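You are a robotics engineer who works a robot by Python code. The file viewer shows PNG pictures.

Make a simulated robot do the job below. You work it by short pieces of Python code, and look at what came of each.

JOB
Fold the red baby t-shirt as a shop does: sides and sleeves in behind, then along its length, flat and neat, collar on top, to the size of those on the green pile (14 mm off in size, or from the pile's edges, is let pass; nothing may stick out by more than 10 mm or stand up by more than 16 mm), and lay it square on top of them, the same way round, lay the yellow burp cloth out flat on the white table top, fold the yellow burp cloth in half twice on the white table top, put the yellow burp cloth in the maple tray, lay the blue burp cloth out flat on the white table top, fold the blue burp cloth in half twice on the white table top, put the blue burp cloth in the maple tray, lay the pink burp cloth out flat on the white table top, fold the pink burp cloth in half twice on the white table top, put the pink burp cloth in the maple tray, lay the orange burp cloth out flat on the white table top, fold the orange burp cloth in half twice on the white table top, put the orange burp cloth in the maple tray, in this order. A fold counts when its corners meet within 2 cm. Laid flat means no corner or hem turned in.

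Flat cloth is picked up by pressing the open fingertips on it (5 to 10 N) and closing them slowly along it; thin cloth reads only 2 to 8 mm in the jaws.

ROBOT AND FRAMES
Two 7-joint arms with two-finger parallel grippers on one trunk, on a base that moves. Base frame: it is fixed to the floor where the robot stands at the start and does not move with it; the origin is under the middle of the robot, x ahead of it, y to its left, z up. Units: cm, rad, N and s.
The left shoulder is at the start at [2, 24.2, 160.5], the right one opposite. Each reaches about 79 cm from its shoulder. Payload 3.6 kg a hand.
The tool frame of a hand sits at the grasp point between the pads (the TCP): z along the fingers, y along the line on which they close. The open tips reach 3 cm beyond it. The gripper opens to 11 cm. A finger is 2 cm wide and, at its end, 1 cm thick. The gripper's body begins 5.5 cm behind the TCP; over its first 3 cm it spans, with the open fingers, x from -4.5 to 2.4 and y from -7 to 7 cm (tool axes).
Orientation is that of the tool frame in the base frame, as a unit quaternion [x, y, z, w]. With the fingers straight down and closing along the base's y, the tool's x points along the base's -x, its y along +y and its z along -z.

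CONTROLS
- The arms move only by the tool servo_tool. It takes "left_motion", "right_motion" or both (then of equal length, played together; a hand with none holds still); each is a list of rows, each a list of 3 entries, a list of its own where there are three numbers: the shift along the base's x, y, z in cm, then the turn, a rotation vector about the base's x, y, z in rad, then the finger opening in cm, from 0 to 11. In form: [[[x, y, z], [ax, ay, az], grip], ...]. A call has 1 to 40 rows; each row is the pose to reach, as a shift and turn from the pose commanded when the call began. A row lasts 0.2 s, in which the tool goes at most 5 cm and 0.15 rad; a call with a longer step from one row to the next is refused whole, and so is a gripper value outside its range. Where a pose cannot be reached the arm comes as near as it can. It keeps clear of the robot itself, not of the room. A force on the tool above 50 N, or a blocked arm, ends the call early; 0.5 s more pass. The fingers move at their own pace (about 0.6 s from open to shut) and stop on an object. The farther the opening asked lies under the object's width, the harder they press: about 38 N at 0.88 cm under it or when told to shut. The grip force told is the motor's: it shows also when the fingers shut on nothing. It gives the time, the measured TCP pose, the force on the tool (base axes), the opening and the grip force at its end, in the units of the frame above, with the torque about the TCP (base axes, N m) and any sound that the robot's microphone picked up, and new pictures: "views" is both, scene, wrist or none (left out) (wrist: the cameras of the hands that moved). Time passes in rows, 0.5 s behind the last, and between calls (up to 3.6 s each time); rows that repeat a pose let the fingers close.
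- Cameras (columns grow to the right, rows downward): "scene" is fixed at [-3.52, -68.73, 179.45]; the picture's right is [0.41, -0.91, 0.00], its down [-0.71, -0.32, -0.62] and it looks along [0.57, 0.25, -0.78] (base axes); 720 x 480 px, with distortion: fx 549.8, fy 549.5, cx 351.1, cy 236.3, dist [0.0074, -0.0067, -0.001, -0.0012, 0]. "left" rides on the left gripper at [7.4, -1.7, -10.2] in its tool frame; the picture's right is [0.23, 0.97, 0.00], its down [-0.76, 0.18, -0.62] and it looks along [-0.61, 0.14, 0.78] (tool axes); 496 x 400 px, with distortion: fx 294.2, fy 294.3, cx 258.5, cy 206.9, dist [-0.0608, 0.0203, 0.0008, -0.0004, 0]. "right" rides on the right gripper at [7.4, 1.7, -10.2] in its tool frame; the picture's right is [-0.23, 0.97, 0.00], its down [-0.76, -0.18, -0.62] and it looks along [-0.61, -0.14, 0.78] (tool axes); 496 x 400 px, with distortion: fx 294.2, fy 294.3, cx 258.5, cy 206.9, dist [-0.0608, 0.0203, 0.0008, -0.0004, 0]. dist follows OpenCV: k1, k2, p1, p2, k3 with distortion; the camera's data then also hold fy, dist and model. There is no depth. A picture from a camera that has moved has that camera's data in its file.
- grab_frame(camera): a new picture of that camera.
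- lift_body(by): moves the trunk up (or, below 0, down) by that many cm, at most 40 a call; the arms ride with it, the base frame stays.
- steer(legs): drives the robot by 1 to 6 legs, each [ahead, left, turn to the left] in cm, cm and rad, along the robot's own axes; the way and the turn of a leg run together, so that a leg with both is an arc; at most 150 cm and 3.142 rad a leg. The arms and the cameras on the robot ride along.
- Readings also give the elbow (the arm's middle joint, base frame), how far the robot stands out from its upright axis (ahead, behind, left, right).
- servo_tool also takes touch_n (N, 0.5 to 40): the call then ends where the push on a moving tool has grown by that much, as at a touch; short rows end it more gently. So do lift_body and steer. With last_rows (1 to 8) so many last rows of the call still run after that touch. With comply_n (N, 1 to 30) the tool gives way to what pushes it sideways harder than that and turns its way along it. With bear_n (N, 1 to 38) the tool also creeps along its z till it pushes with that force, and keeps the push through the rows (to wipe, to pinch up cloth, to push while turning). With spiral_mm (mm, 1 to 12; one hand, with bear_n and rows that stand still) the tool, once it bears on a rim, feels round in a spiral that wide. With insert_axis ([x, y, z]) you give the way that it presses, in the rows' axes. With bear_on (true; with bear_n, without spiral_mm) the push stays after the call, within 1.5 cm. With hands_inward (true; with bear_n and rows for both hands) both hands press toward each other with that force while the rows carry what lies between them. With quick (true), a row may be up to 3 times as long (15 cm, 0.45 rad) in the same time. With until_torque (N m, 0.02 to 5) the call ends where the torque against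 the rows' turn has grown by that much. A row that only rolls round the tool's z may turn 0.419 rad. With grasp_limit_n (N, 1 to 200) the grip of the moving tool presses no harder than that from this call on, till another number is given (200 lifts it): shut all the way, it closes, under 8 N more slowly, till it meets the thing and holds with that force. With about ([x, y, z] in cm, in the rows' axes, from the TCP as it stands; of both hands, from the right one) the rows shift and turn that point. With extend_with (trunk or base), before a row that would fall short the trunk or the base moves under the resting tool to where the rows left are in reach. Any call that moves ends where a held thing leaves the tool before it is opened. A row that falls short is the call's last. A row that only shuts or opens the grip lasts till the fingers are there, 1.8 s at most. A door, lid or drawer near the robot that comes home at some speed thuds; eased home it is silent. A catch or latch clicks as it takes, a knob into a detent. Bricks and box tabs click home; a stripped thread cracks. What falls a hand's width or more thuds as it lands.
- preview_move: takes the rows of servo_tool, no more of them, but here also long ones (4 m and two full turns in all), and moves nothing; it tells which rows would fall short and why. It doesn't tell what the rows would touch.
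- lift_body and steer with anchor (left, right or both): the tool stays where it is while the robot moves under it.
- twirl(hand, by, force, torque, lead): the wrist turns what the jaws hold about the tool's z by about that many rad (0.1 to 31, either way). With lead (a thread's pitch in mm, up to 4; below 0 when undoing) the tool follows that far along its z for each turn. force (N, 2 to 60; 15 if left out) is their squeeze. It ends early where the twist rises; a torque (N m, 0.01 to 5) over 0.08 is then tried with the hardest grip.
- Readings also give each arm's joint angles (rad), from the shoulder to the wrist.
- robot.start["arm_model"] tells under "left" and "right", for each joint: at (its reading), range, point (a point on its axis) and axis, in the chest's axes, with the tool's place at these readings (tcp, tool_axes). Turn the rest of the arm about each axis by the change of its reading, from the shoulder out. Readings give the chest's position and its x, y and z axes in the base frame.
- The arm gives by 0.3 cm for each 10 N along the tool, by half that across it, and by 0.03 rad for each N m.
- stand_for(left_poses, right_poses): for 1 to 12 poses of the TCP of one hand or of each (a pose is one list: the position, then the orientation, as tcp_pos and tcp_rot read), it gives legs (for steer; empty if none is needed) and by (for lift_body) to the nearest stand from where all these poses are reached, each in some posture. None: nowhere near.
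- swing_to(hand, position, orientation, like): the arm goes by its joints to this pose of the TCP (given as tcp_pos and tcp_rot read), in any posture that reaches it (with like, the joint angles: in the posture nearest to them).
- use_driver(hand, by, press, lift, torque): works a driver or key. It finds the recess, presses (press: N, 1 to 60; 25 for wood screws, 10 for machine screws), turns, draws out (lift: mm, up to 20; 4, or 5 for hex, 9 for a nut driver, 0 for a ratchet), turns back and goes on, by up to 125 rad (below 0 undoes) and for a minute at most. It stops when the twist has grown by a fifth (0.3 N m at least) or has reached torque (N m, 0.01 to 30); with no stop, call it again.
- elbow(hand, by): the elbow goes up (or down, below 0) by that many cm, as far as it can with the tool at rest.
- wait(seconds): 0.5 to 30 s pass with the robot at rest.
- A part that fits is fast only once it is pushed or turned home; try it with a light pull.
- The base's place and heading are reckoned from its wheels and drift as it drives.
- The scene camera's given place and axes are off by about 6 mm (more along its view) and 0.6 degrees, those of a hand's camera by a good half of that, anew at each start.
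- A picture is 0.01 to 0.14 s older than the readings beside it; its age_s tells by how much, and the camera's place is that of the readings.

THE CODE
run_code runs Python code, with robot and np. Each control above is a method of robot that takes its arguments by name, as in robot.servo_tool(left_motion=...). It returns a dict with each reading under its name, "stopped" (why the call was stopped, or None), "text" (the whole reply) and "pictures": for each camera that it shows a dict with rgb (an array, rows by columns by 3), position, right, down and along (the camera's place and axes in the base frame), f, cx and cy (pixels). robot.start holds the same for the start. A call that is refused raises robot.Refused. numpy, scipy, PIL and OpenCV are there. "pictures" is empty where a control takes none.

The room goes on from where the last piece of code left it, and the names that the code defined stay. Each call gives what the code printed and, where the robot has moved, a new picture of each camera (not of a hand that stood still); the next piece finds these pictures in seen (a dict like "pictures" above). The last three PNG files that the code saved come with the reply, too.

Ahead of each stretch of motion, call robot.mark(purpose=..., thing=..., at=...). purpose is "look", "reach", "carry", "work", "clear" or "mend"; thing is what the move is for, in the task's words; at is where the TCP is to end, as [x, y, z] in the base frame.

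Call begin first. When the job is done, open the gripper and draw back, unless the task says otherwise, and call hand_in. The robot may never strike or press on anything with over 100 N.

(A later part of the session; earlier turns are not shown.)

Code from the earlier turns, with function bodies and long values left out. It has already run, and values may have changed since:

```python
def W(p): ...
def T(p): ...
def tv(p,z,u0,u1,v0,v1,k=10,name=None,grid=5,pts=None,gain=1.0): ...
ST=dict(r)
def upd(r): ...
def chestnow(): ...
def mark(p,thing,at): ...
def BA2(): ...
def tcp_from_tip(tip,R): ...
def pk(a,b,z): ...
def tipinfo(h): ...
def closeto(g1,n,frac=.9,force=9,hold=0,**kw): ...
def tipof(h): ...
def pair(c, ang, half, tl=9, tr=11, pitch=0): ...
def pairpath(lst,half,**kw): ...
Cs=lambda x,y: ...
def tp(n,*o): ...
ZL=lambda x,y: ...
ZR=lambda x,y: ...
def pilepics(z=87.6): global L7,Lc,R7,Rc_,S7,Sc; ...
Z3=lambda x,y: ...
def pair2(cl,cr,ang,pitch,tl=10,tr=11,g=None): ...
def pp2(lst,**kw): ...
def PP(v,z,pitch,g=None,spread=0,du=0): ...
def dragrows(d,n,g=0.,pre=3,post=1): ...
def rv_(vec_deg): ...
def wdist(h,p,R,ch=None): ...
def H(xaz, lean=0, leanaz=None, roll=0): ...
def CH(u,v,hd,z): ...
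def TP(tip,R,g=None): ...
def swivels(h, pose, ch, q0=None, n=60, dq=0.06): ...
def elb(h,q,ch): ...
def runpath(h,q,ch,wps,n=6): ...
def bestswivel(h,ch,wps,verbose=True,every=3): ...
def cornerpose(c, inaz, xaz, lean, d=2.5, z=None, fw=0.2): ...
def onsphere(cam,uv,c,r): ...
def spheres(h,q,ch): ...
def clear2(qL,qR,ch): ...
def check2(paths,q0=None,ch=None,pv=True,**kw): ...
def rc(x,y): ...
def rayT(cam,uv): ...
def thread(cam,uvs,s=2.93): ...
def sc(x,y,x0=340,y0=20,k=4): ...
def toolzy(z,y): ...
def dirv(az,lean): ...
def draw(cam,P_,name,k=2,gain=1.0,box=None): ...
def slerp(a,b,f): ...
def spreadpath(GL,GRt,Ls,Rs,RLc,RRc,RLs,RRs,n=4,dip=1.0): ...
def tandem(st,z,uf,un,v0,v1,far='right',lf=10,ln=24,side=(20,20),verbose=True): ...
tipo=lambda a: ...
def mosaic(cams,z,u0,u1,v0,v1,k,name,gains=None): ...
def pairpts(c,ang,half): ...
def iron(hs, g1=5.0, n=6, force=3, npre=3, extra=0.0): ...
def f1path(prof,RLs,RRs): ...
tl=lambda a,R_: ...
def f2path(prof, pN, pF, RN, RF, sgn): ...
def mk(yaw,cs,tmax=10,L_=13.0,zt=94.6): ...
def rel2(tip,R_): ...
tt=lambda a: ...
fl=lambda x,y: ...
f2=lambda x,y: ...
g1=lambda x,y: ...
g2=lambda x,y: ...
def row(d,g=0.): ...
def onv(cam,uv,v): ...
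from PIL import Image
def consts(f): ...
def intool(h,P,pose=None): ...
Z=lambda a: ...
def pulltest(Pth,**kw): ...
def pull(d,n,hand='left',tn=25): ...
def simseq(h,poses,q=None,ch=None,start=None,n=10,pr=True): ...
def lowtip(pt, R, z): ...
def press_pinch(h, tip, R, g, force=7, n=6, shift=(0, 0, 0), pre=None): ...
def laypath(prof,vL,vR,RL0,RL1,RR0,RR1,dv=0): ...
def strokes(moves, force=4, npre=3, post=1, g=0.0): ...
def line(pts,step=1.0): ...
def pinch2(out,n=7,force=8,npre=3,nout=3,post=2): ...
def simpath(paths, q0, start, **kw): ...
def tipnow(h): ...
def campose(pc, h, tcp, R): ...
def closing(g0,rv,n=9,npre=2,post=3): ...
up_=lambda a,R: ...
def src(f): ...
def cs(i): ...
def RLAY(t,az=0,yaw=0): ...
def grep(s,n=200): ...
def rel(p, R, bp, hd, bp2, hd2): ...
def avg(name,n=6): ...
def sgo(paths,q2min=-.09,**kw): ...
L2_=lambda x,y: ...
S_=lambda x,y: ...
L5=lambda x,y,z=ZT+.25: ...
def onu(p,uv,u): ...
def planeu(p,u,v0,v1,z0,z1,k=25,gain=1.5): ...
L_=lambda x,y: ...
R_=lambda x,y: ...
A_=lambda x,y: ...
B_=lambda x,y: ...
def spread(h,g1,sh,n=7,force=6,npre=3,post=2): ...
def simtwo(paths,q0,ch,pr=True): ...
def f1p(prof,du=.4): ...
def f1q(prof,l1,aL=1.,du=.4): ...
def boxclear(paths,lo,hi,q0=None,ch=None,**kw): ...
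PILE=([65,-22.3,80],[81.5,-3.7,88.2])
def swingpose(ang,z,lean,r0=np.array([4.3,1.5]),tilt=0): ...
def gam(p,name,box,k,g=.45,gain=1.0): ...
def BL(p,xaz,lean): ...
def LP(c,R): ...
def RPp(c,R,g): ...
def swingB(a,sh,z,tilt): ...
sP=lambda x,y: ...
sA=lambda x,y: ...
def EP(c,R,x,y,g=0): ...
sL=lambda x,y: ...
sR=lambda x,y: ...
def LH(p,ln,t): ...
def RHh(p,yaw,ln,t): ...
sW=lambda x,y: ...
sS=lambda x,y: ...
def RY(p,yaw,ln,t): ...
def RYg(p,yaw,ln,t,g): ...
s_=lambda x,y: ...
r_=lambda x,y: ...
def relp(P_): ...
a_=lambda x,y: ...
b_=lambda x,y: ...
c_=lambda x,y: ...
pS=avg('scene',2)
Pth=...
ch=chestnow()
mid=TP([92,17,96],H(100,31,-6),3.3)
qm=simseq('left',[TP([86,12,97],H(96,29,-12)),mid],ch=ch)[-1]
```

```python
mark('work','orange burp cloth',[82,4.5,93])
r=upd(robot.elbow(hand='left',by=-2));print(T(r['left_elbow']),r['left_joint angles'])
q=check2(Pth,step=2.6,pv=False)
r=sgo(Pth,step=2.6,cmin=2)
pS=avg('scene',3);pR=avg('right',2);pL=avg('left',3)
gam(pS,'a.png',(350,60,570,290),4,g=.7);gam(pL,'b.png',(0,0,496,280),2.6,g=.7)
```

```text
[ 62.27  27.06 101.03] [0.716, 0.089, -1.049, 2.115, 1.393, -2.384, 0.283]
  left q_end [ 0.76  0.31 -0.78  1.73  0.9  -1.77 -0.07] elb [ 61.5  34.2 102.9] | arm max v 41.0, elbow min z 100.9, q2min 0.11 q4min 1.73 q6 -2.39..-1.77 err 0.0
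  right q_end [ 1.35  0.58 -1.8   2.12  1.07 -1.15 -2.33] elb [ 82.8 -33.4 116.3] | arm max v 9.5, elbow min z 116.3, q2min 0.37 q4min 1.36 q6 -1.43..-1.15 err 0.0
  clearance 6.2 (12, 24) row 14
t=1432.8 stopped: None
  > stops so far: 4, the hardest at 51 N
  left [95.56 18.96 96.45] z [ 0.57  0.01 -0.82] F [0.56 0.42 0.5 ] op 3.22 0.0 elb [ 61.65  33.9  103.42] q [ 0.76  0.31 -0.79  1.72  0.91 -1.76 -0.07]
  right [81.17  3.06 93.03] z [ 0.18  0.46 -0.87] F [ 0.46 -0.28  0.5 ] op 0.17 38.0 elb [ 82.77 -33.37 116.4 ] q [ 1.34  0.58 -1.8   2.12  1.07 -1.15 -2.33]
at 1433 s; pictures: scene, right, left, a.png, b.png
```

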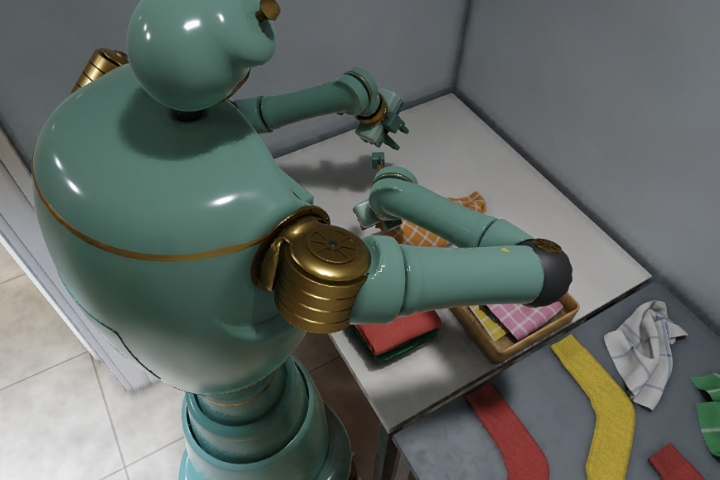

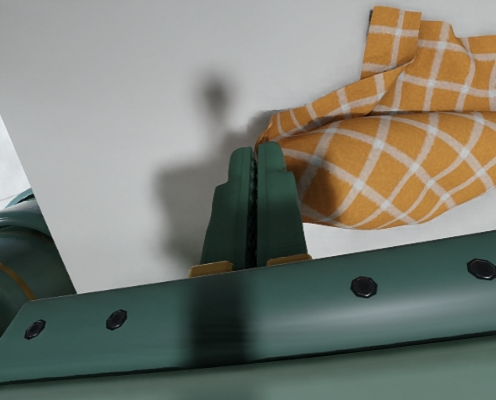

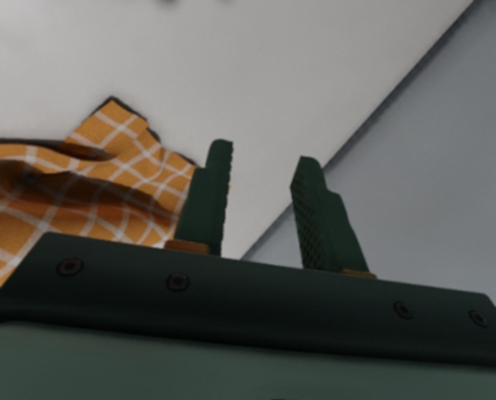

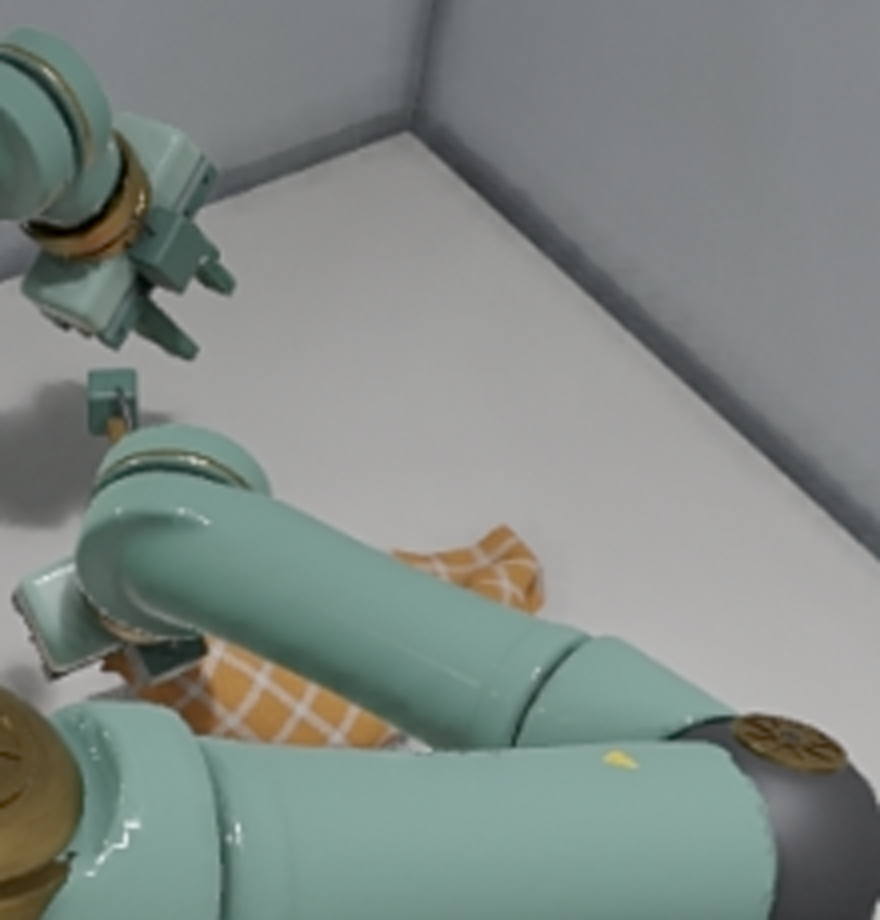

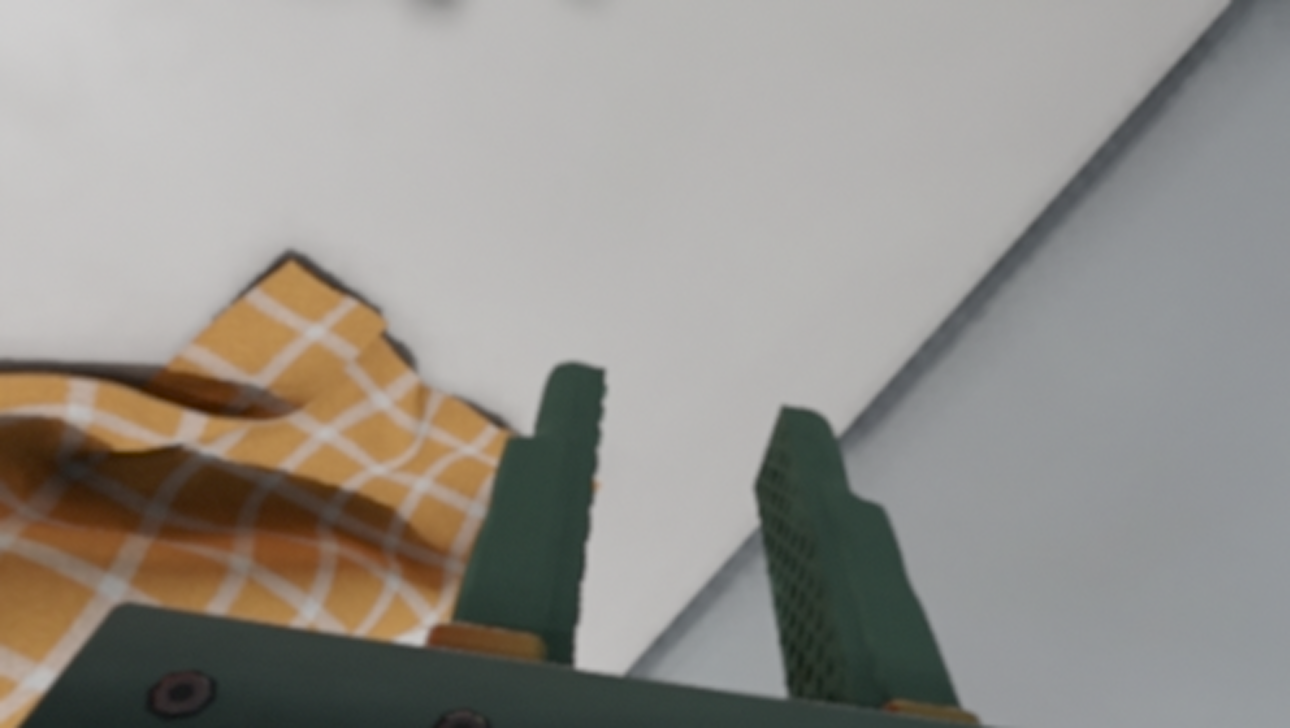

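```python
K1,K2=pR,pL
ims=[tv(c,80.4,86,116,-6,22,25,None,grid=2,gain=g) for c,g in ((pL,1.7),(pR,1.2))]
Image.fromarray(np.hstack(ims)).save('a.png')
gam(pR,'b.png',(250,0,496,240),4,g=.8)
C4=tp('corner',(pL,(112,99.5)),(pR,(374,7)))
```

```text
corner [94.8  13.02 80.84] [0.06, 0.06]
at 1433 s; pictures: a.png, b.png
```

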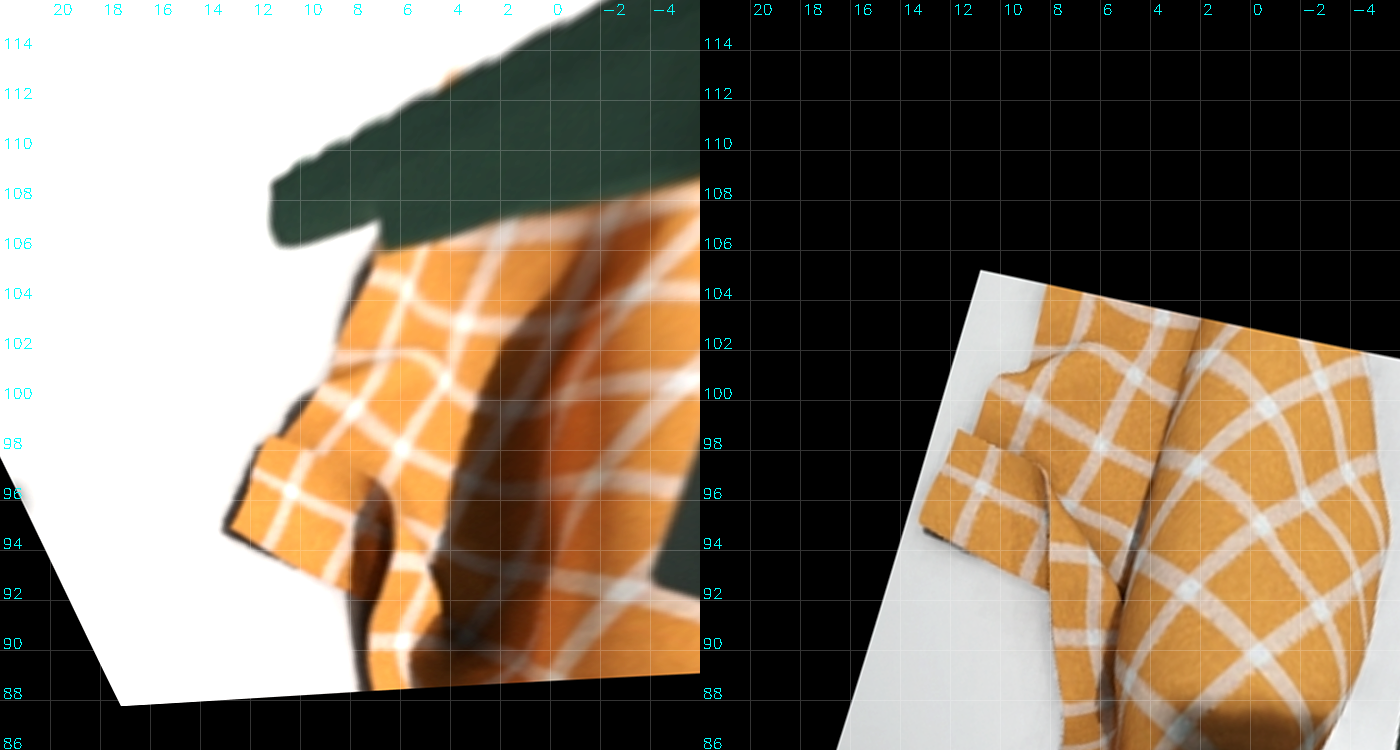

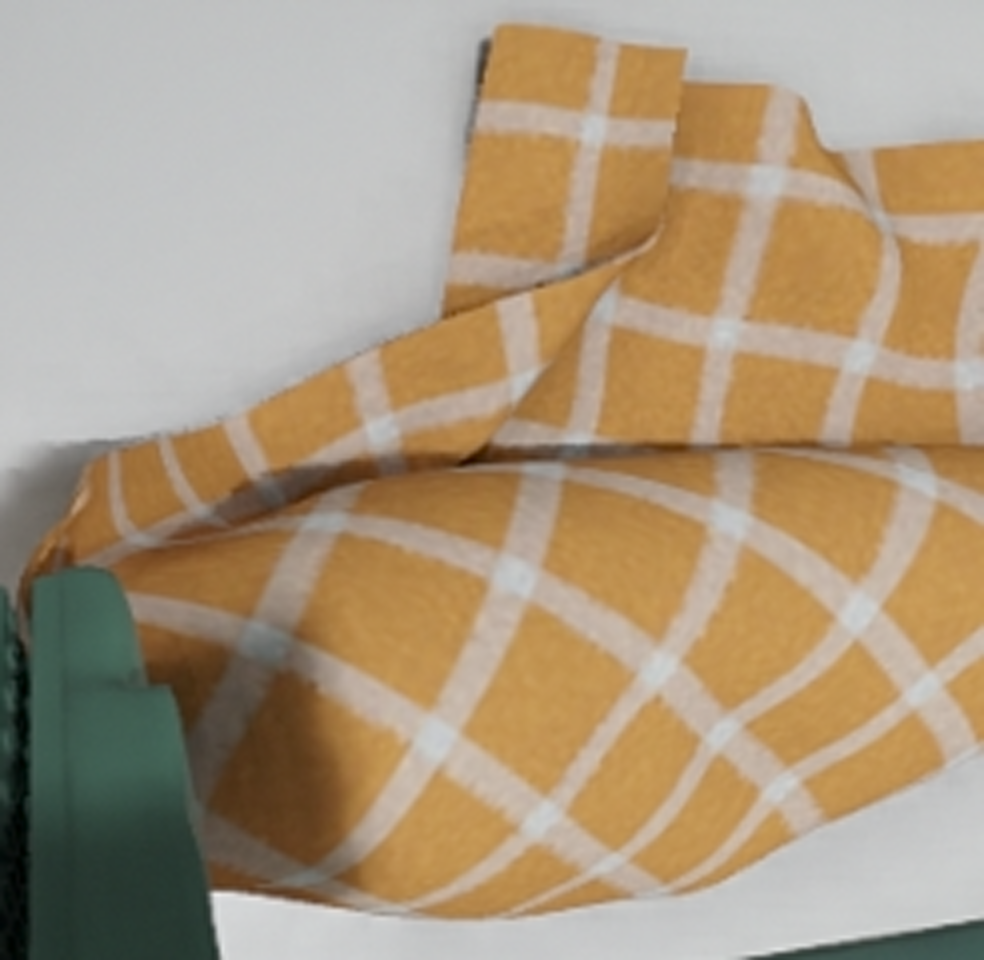

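```python
k1=lambda x,y:(K1,(x/2.6,y/2.6));k2=lambda x,y:(K2,(250+x/4,y/4))
C4=tp('C4',k1(386,320),k2(688,48));tp('H1 stripe',k1(355,358),k2(673,130));tp('cross',k1(315,333),k2(595,127));tp('kink',k1(302,407),k2(657,240))
tp('lower cross',k1(378,400),k2(765,180));tp('lower cross2',k1(378,470),k2(722,335));tp('H2 stripe',k1(345,298),k2(608,42));tp('hem st',k1(195,415),k2(515,297))
gam(K1,'b.png',(50,80,190,190),8,g=.6)
```

```text
C4 [ 79.89  14.58 104.56] [9.62, 9.62]
H1 stripe [ 79.94  14.7  104.43] [9.8, 9.8]
cross [ 80.14  14.99 104.09] [9.85, 9.85]
kink [ 80.03  14.88 104.23] [10.02, 10.02]
lower cross [ 79.7   14.49 104.58] [9.8, 9.8]
lower cross2 [ 80.33  14.76 104.57] [10.19, 10.19]
H2 stripe [ 80.11  14.88 104.22] [9.67, 9.67]
hem st [ 80.49  15.26 103.92] [10.27, 10.27]
at 1433 s; pictures: b.png
```

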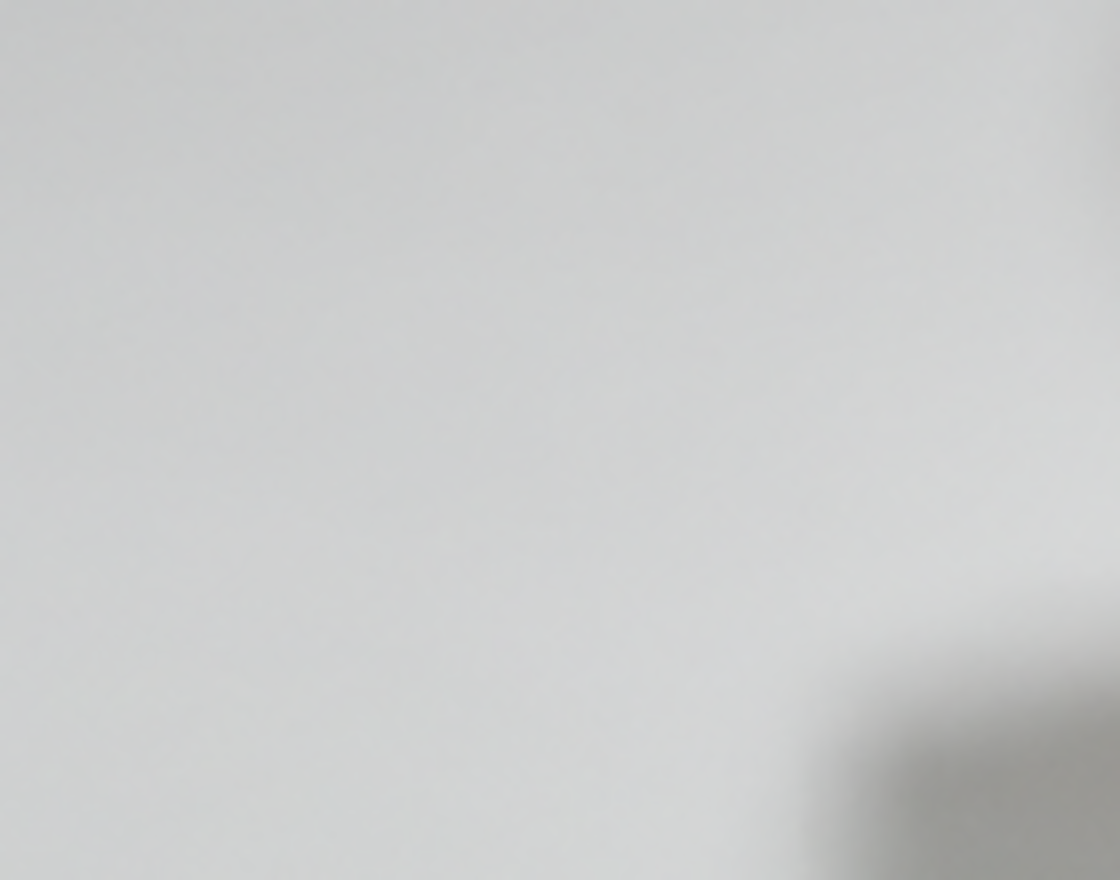

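```python
K1,K2=pL,pR
C4=tp('C4',k1(386,320),k2(688,48));tp('H1 stripe',k1(355,358),k2(673,130));tp('cross',k1(315,333),k2(595,127));tp('kink',k1(302,407),k2(657,240))
tp('lower cross',k1(378,400),k2(765,180));tp('lower cross2',k1(378,470),k2(722,335));tp('H2 stripe',k1(345,298),k2(608,42));tp('hem st',k1(195,415),k2(515,297))
gam(K1,'b.png',(50,80,190,190),8,g=.6)
```

```text
C4 [98.43 11.52 80.82] [0.13, 0.13]
H1 stripe [97.67 10.02 81.11] [0.02, 0.02]
cross [96.21 10.59 80.9 ] [0.05, 0.05]
kink [96.4   7.99 81.62] [0.08, 0.08]
lower cross [99.03  8.5  81.36] [0.08, 0.08]
lower cross2 [98.7   5.85 81.59] [1.13, 1.13]
H2 stripe [96.81 12.08 80.9 ] [0.14, 0.14]
hem st [93.04  7.71 82.2 ] [0.06, 0.06]
at 1433 s; pictures: b.png
```

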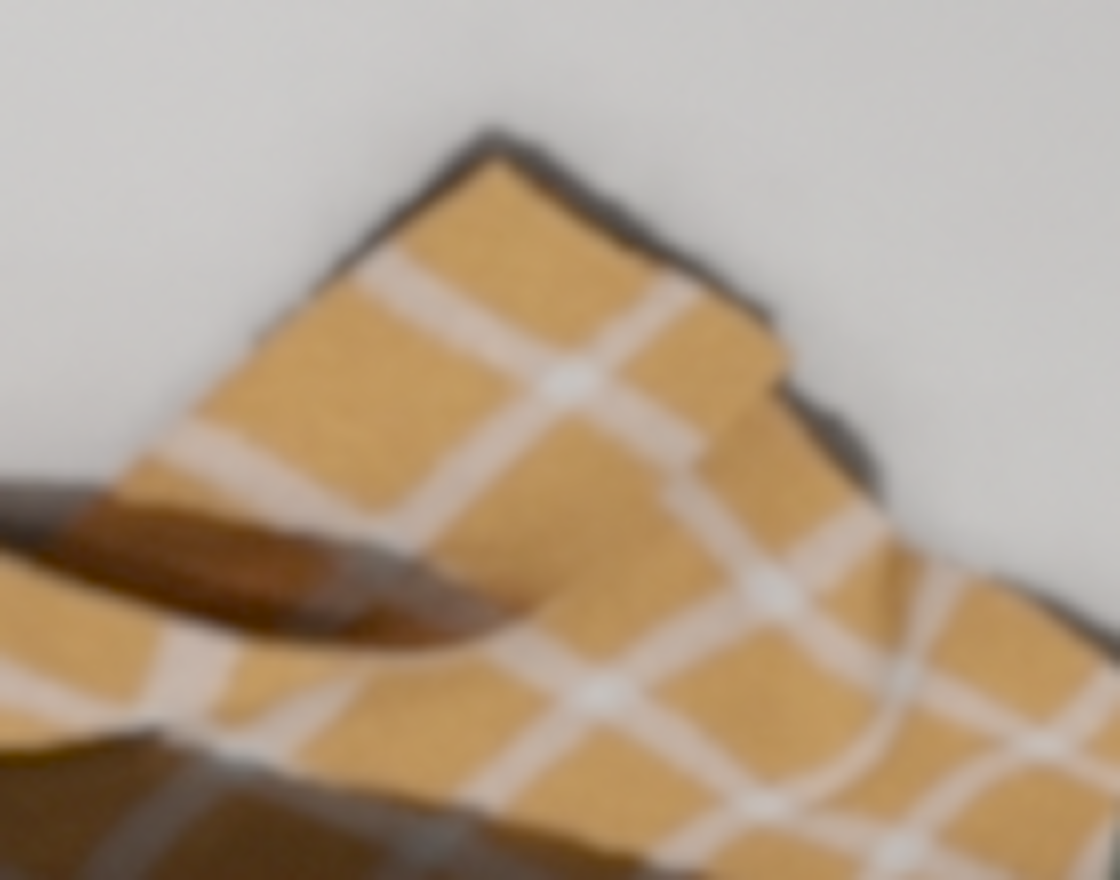

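```python
RK=H(22,12,10)
tK=np.array([94.6,7.3,81.2])
Pth={'left':[TP([97,15,91],H(70,24,0),3.3),TP(tK+[-.6,.5,4.5],RK,3.3)],'right':[TP([82,3.7,90.5],H(87,38,78),0),TP([82,3,90.5],H(90,46,86),0)]}
q=check2(Pth,step=3)
print(boxclear(Pth,*PILE))
o=simtwo({'left':[TP(tK,RK),TP([93.5,16,84],H(30,16,10)),TP([97,17,80.5],H(10,24))],'right':[Pth['right'][-1]]*3},q,chestnow())
```

```text
15 rows: every row is in reach
  left q_end [ 1.    0.05 -1.19  1.25  1.24 -1.84 -1.36] elb [ 68.3  26.7 107.4] | arm max v 40.2, elbow min z 103.5, q2min 0.05 q4min 1.25 q6 -1.84..-1.76 err 0.0
  right q_end [ 1.27  0.8  -1.83  2.07  0.99 -0.54 -2.82] elb [ 79.7 -39.8 116.1] | arm max v 7.2, elbow min z 115.7, q2min 0.59 q4min 2.07 q6 -1.13..-0.54 err 0.0
  clearance 3.5 (11, 24) row 14
{'left': (11.3, 14, 19), 'right': (4.3, 14, 22)}
   l [94.   7.2 84.1] q [ 0.97 -0.01 -1.23  1.08  1.14 -1.65 -1.47] elb [ 68.  25. 107.] maxv 32.6 marg 0.39 q4min 1.08 err 0.0
   l [92.7 15.9 86.9] q [ 0.93  0.27 -1.16  1.42  1.16 -1.73 -1.32] elb [ 65.  33. 106.] maxv 39.2 marg 0.42 q4min 1.12 err 0.0
   l [95.8 16.8 83.2] q [ 0.95  0.25 -1.27  1.26  0.94 -1.41 -1.75] elb [ 65.  32. 106.] maxv 39.1 marg 0.65 q4min 1.26 err 0.0
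   r [81.8  0.8 92.6] q [ 1.27  0.8  -1.83  2.07  0.99 -0.54 -2.82] elb [ 80. -40. 116.] maxv 4.3 marg 0.19 q4min 2.07 err 0.0
   r [81.8  0.8 92.6] q [ 1.27  0.8  -1.83  2.07  0.99 -0.54 -2.82] elb [ 80. -40. 116.] maxv 4.3 marg 0.19 q4min 2.07 err 0.0
   r [81.8  0.8 92.6] q [ 1.27  0.8  -1.83  2.07  0.99 -0.54 -2.82] elb [ 80. -40. 116.] maxv 4.3 marg 0.19 q4min 2.07 err 0.0
   clear [np.float64(3.9), np.float64(7.9), np.float64(8.6)]
at 1433 s; pictures: scene
```

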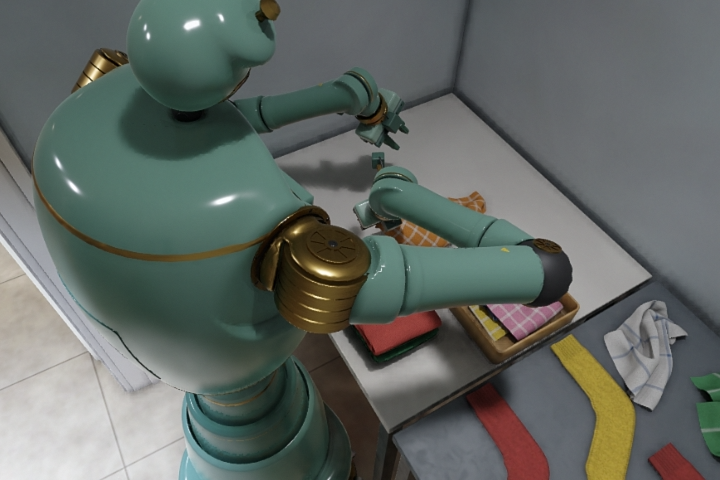

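```python
Pth['right']=[TP([82,4,90.5],H(83,37,78),0),TP([82,3.5,90.5],H(80,44,86),0)]
mark('reach','orange burp cloth',tcp_from_tip(tK,RK))
r=sgo(Pth,step=3,astep=.15,cmin=2)
K3=avg('left',3);K4=avg('right',3)
gam(K3,'a.png',(100,20,400,260),3.6,g=.7)
Image.fromarray(np.hstack([tv(c,81.3,86,106,-2,18,35,None,grid=1,gain=g) for c,g in ((K3,1.7),(K4,1.2))])).save('b.png')
```

```text
t=1436.0 stopped: None
  > stops so far: 4, the hardest at 51 N
  left [93.08  7.74 88.73] z [ 0.2   0.03 -0.98] F [-0.61  1.16  0.7 ] op 3.22 0.1 elb [ 68.23  27.48 107.54] q [ 1.    0.06 -1.19  1.28  1.26 -1.85 -1.33]
  right [82.08  1.32 92.76] z [ 0.05  0.69 -0.72] F [-0.89  0.71 -0.1 ] op 0.17 38.4 elb [ 79.85 -39.35 115.61] q [ 1.26  0.77 -1.78  2.07  1.05 -0.62 -2.64]
at 1436 s; pictures: scene, right, left, a.png, b.png
```

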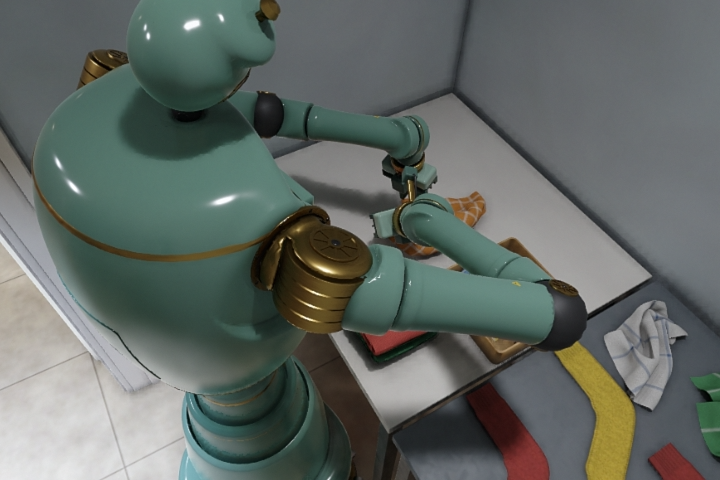

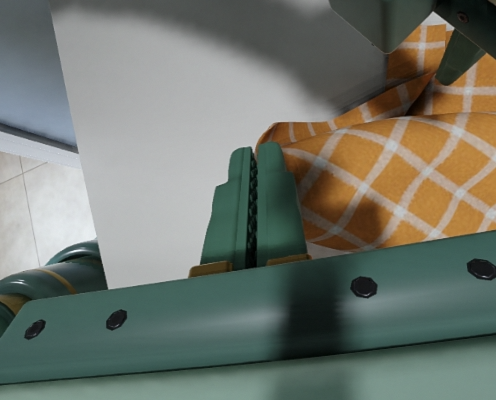

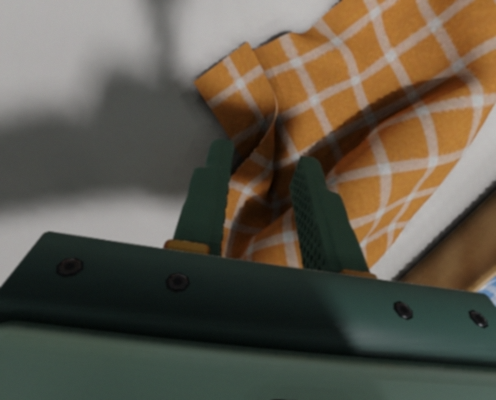

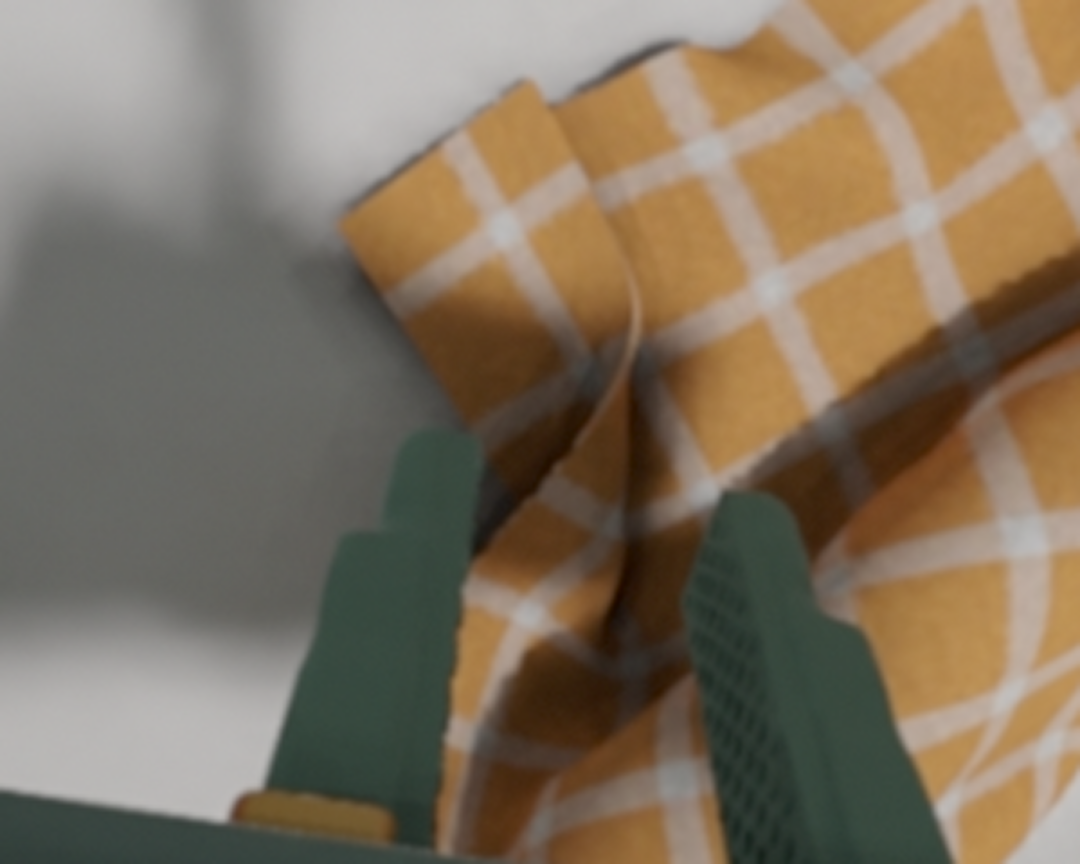

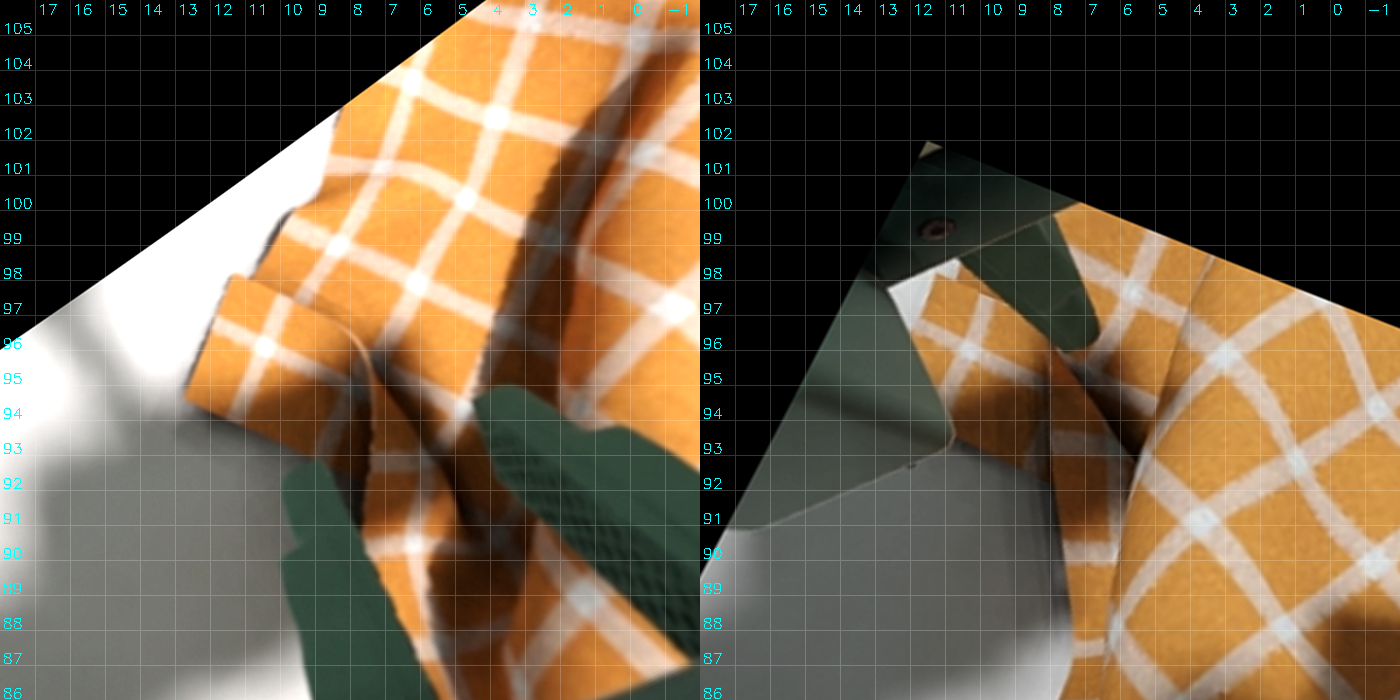

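```python
tK=np.array([94.9,7.55,81.1])
r=sgo({'left':[TP(tK+[-.2,0,1.6],RK,3.2),TP(tK,RK,3.2),TP(tK,RK,1.6),TP(tK,RK,0),TP(tK,RK,0)]},step=1.5,hold=2,quiet=True,cmin=2)
print(r['left_opening'],T(r['left_force']))
mark('work','orange burp cloth',[94.5,17,85])
r=sgo({'left':[TP(tK+[-.3,1,1.8],RK,0),TP(tK+[-.6,4,3.2],RK,0)]},step=1.5,cmin=2)
K3=avg('left',3);K4=avg('right',3)
gam(K3,'a.png',(100,20,400,260),3.6,g=.7);gam(K4,'b.png',(250,0,496,200),4,g=.8)
```

```text
left q_end [ 0.97 -0.01 -1.22  1.06  1.13 -1.64 -1.49] elb [ 68.1  24.7 106.8] | arm max v 32.7, elbow min z 106.8, q2min -0.01 q4min 1.06 q6 -1.83..-1.64 err 0.0
  clearance 1.9 (11, 24) row 0
Traceback (most recent call last):
  File "code702", line 2, in <module>
    r=sgo({'left':[TP(tK+[-.2,0,1.6],RK,3.2),TP(tK,RK,3.2),TP(tK,RK,1.6),TP(tK,RK,0),TP(tK,RK,0)]},step=1.5,hold=2,quiet=True,cmin=2)
  File "code463", line 8, in sgo
    return _sgo(paths,**kw)
  File "code304", line 22, in sgo
    check2(paths,pv=False,**pk);raise RuntimeError('not moved: '+'; '.join(bad))
                                ^^^^^^^^^^^^^^^^^^^^^^^^^^^^^^^^^^^^^^^^^^^^^^^^
RuntimeError: not moved: clearance 1.9
at 1436 s; pictures: scene
```

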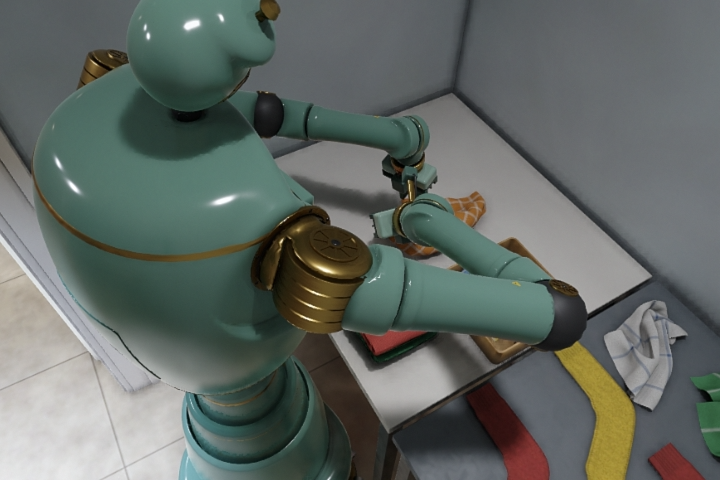

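```python
r=sgo({'left':[TP(tK+[-.2,0,1.6],RK,3.2),TP(tK,RK,3.2),TP(tK,RK,1.6),TP(tK,RK,0),TP(tK,RK,0)]},step=1.5,hold=2,quiet=True,cmin=1)
print(r['left_opening'],T(r['left_force']))
mark('work','orange burp cloth',[94.5,17,85])
r=sgo({'left':[TP(tK+[-.3,1,1.8],RK,0),TP(tK+[-.6,4,3.2],RK,0)]},step=1.5,cmin=1)
K3=avg('left',3);K4=avg('right',3)
gam(K3,'a.png',(100,20,400,260),3.6,g=.7);gam(K4,'b.png',(250,0,496,200),4,g=.8)
```

```text
0.16 [0.3 0.1 0.8]
t=1440.6 stopped: None
  > stops so far: 4, the hardest at 51 N
  left [93.59 11.53 87.27] z [ 0.21  0.04 -0.98] F [ 0.38 -0.34  0.3 ] op 0.16 38.0 elb [ 67.28  29.21 107.02] q [ 0.98  0.13 -1.18  1.28  1.23 -1.78 -1.43]
  right [82.1   1.33 92.76] z [ 0.05  0.69 -0.72] F [ 0.02 -0.36  0.3 ] op 0.17 38.1 elb [ 79.85 -39.35 115.61] q [ 1.26  0.77 -1.78  2.07  1.05 -0.62 -2.64]
at 1441 s; pictures: scene, left, a.png, b.png
```

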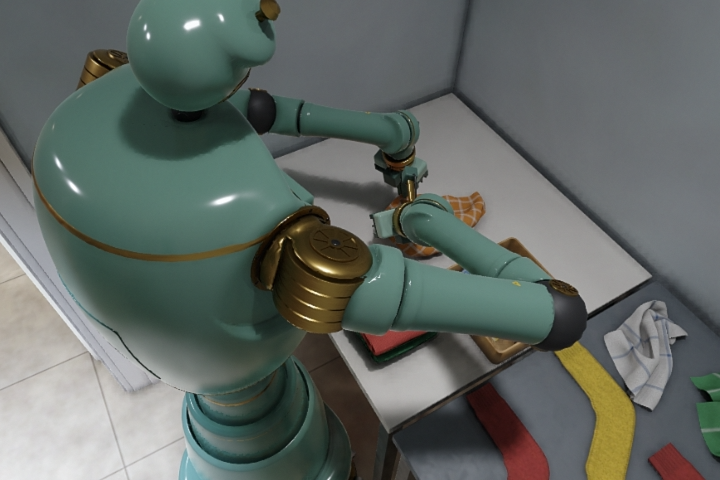

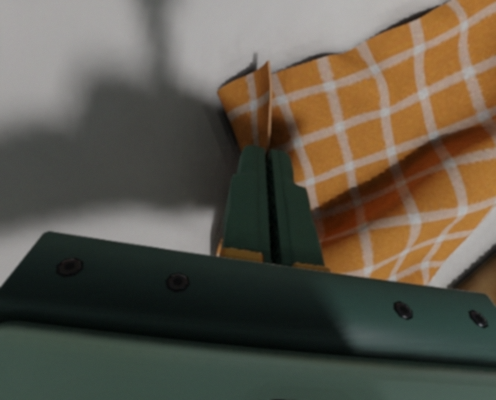

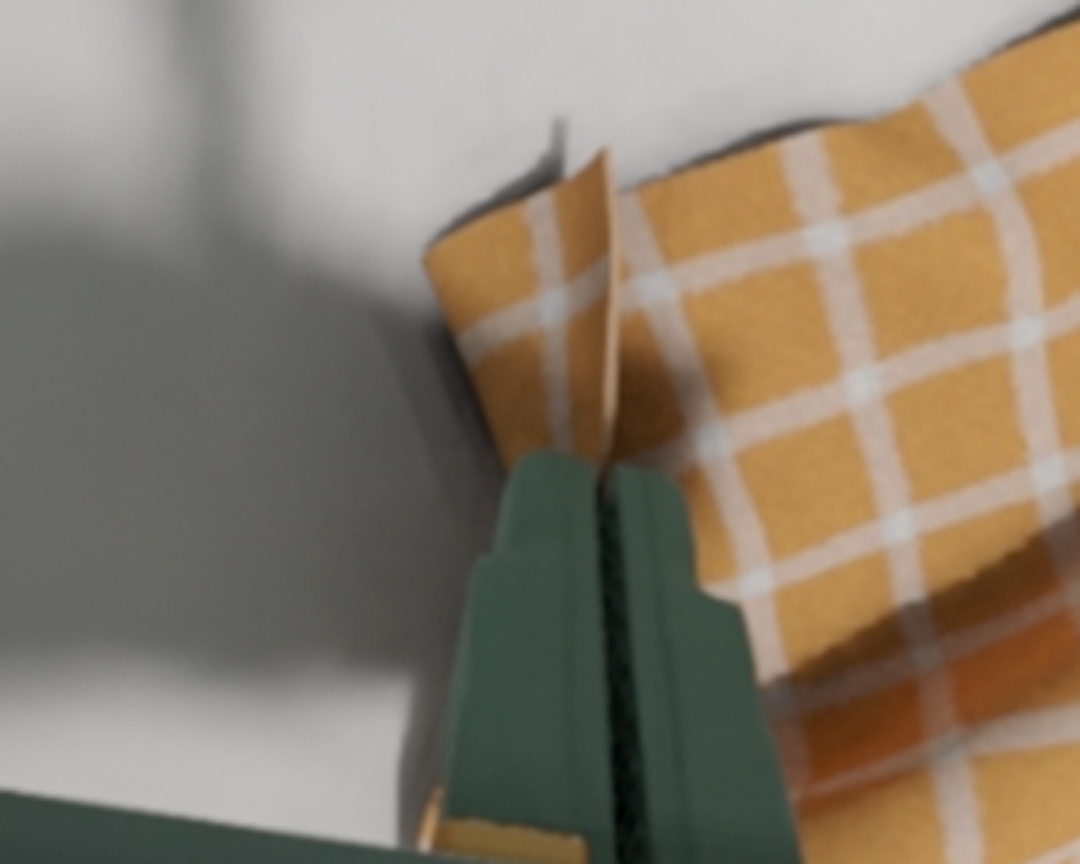

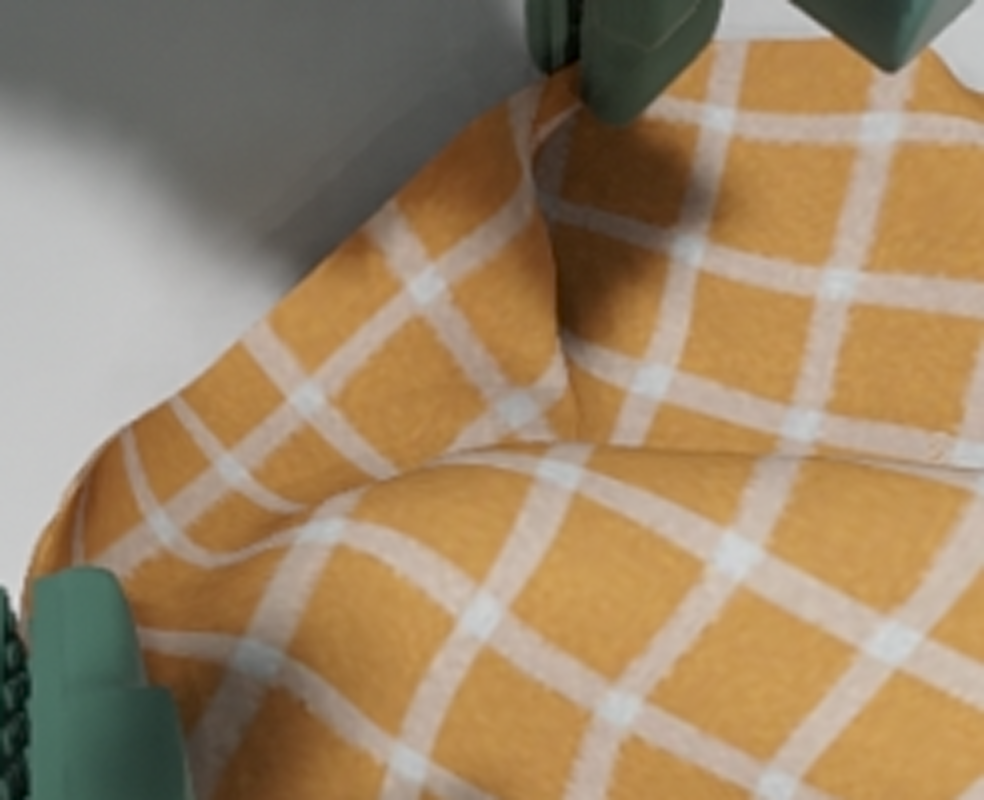

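```python
RLh=tl(35,H(90,8));RRh=H(76,38,45)
Pth={'left':[TP([94,16,89],H(40,16,15),0),TP([95,21,97],H(62,25,15),0),TP([99,25,106],H(82,33,14),0),TP([101.5,26,110],RLh,0)],
     'right':[TP([85,4,93],H(80,42,80),0),TP([91,5,99],H(79,40,68),0),TP([98,6.7,106],H(77,39,52),0),TP([101.5,7.4,110],RRh,0)]}
q=check2(Pth,step=3)
prof=[(101,106),(94.5,99.5),(87,92),(81,86),(77,82.6),(75.5,81.4)]
Lp=[TP([u_-.6,26-3*i/5,z_],tl(35-i*1.5,H(90,8)),0) for i,(u_,z_) in enumerate(prof)]
Rp=[TP([u_,7.2-3*i/5,z_],H(76+i*3.5,38-i*2,45+i*5),0) for i,(u_,z_) in enumerate(prof)]
o=simtwo({'left':Lp,'right':Rp},q,chestnow())
```

```text
13 rows: every row is in reach
  left q_end [ 1.2   0.37 -0.81  1.61  1.3  -2.09 -0.27] elb [ 68.1  37.6 114.2] | arm max v 44.4, elbow min z 107.0, q2min 0.15 q4min 1.31 q6 -2.10..-1.80 err 0.0
  right q_end [ 1.8   0.49 -1.7   1.69  1.54 -1.15 -2.58] elb [ 84.7 -30.1 129.2] | arm max v 10.1, elbow min z 115.8, q2min 0.49 q4min 1.69 q6 -1.15..-0.64 err 0.0
  clearance 5.6 (11, 24) row 0
   l [ 98.7  25.6 108.4] q [ 1.11  0.41 -0.84  1.67  1.22 -2.02 -0.28] elb [ 66.  38. 112.] maxv 44.2 marg 0.77 q4min 1.62 err 0.0
   l [ 92.3  25.  102. ] q [ 0.91  0.52 -0.88  1.91  1.16 -2.01 -0.17] elb [ 62.  40. 108.] maxv 46.5 marg 0.60 q4min 1.70 err 0.0
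   l [84.8 24.4 94.5] q [ 0.68  0.64 -0.95  2.1   0.98 -1.92 -0.1 ] elb [ 55.  42. 105.] maxv 48.2 marg 0.42 q4min 1.93 err 0.0
   l [78.9 23.8 88.6] q [ 0.51  0.72 -1.04  2.16  0.77 -1.79 -0.06] elb [ 50.  43. 103.] maxv 49.0 marg 0.35 q4min 2.10 err 0.0
   l [75.  23.2 85.2] q [ 0.41  0.75 -1.1   2.18  0.65 -1.74 -0.02] elb [ 48.  43. 103.] maxv 49.2 marg 0.34 q4min 2.16 err 0.0
   l [73.5 22.6 84. ] q [ 0.39  0.74 -1.12  2.17  0.63 -1.74 -0.01] elb [ 47.  43. 102.] maxv 49.1 marg 0.34 q4min 2.17 err 0.0
   r [ 99.7   5.9 108.4] q [ 1.72  0.49 -1.73  1.72  1.42 -1.1  -2.54] elb [ 85. -30. 127.] maxv 10.1 marg 0.43 q4min 1.69 err 0.0
   r [ 93.4   5.2 101.9] q [ 1.61  0.53 -1.78  1.9   1.23 -1.1  -2.4 ] elb [ 85. -31. 124.] maxv 9.8 marg 0.48 q4min 1.74 err 0.0
   r [86.   4.6 94.5] q [ 1.44  0.52 -1.85  2.03  0.98 -1.13 -2.24] elb [ 84. -32. 119.] maxv 9.3 marg 0.48 q4min 1.92 err 0.0
   r [80.2  4.  88.5] q [ 1.28  0.5  -1.92  2.06  0.8  -1.15 -2.19] elb [ 82. -31. 114.] maxv 8.8 marg 0.46 q4min 2.04 err 0.0
   r [76.4  3.4 85.2] q [ 1.2   0.47 -1.97  2.05  0.72 -1.14 -2.2 ] elb [ 81. -31. 112.] maxv 8.4 marg 0.46 q4min 2.05 err 0.0
   r [75.   2.9 84. ] q [ 1.2   0.47 -2.01  2.05  0.74 -1.1  -2.26] elb [ 81. -31. 112.] maxv 8.1 marg 0.46 q4min 2.05 err 0.0
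   clear [np.float64(10.6), np.float64(10.6), np.float64(10.5), np.float64(10.3), np.float64(10.1), np.float64(9.8)]
at 1441 s; pictures: scene
```

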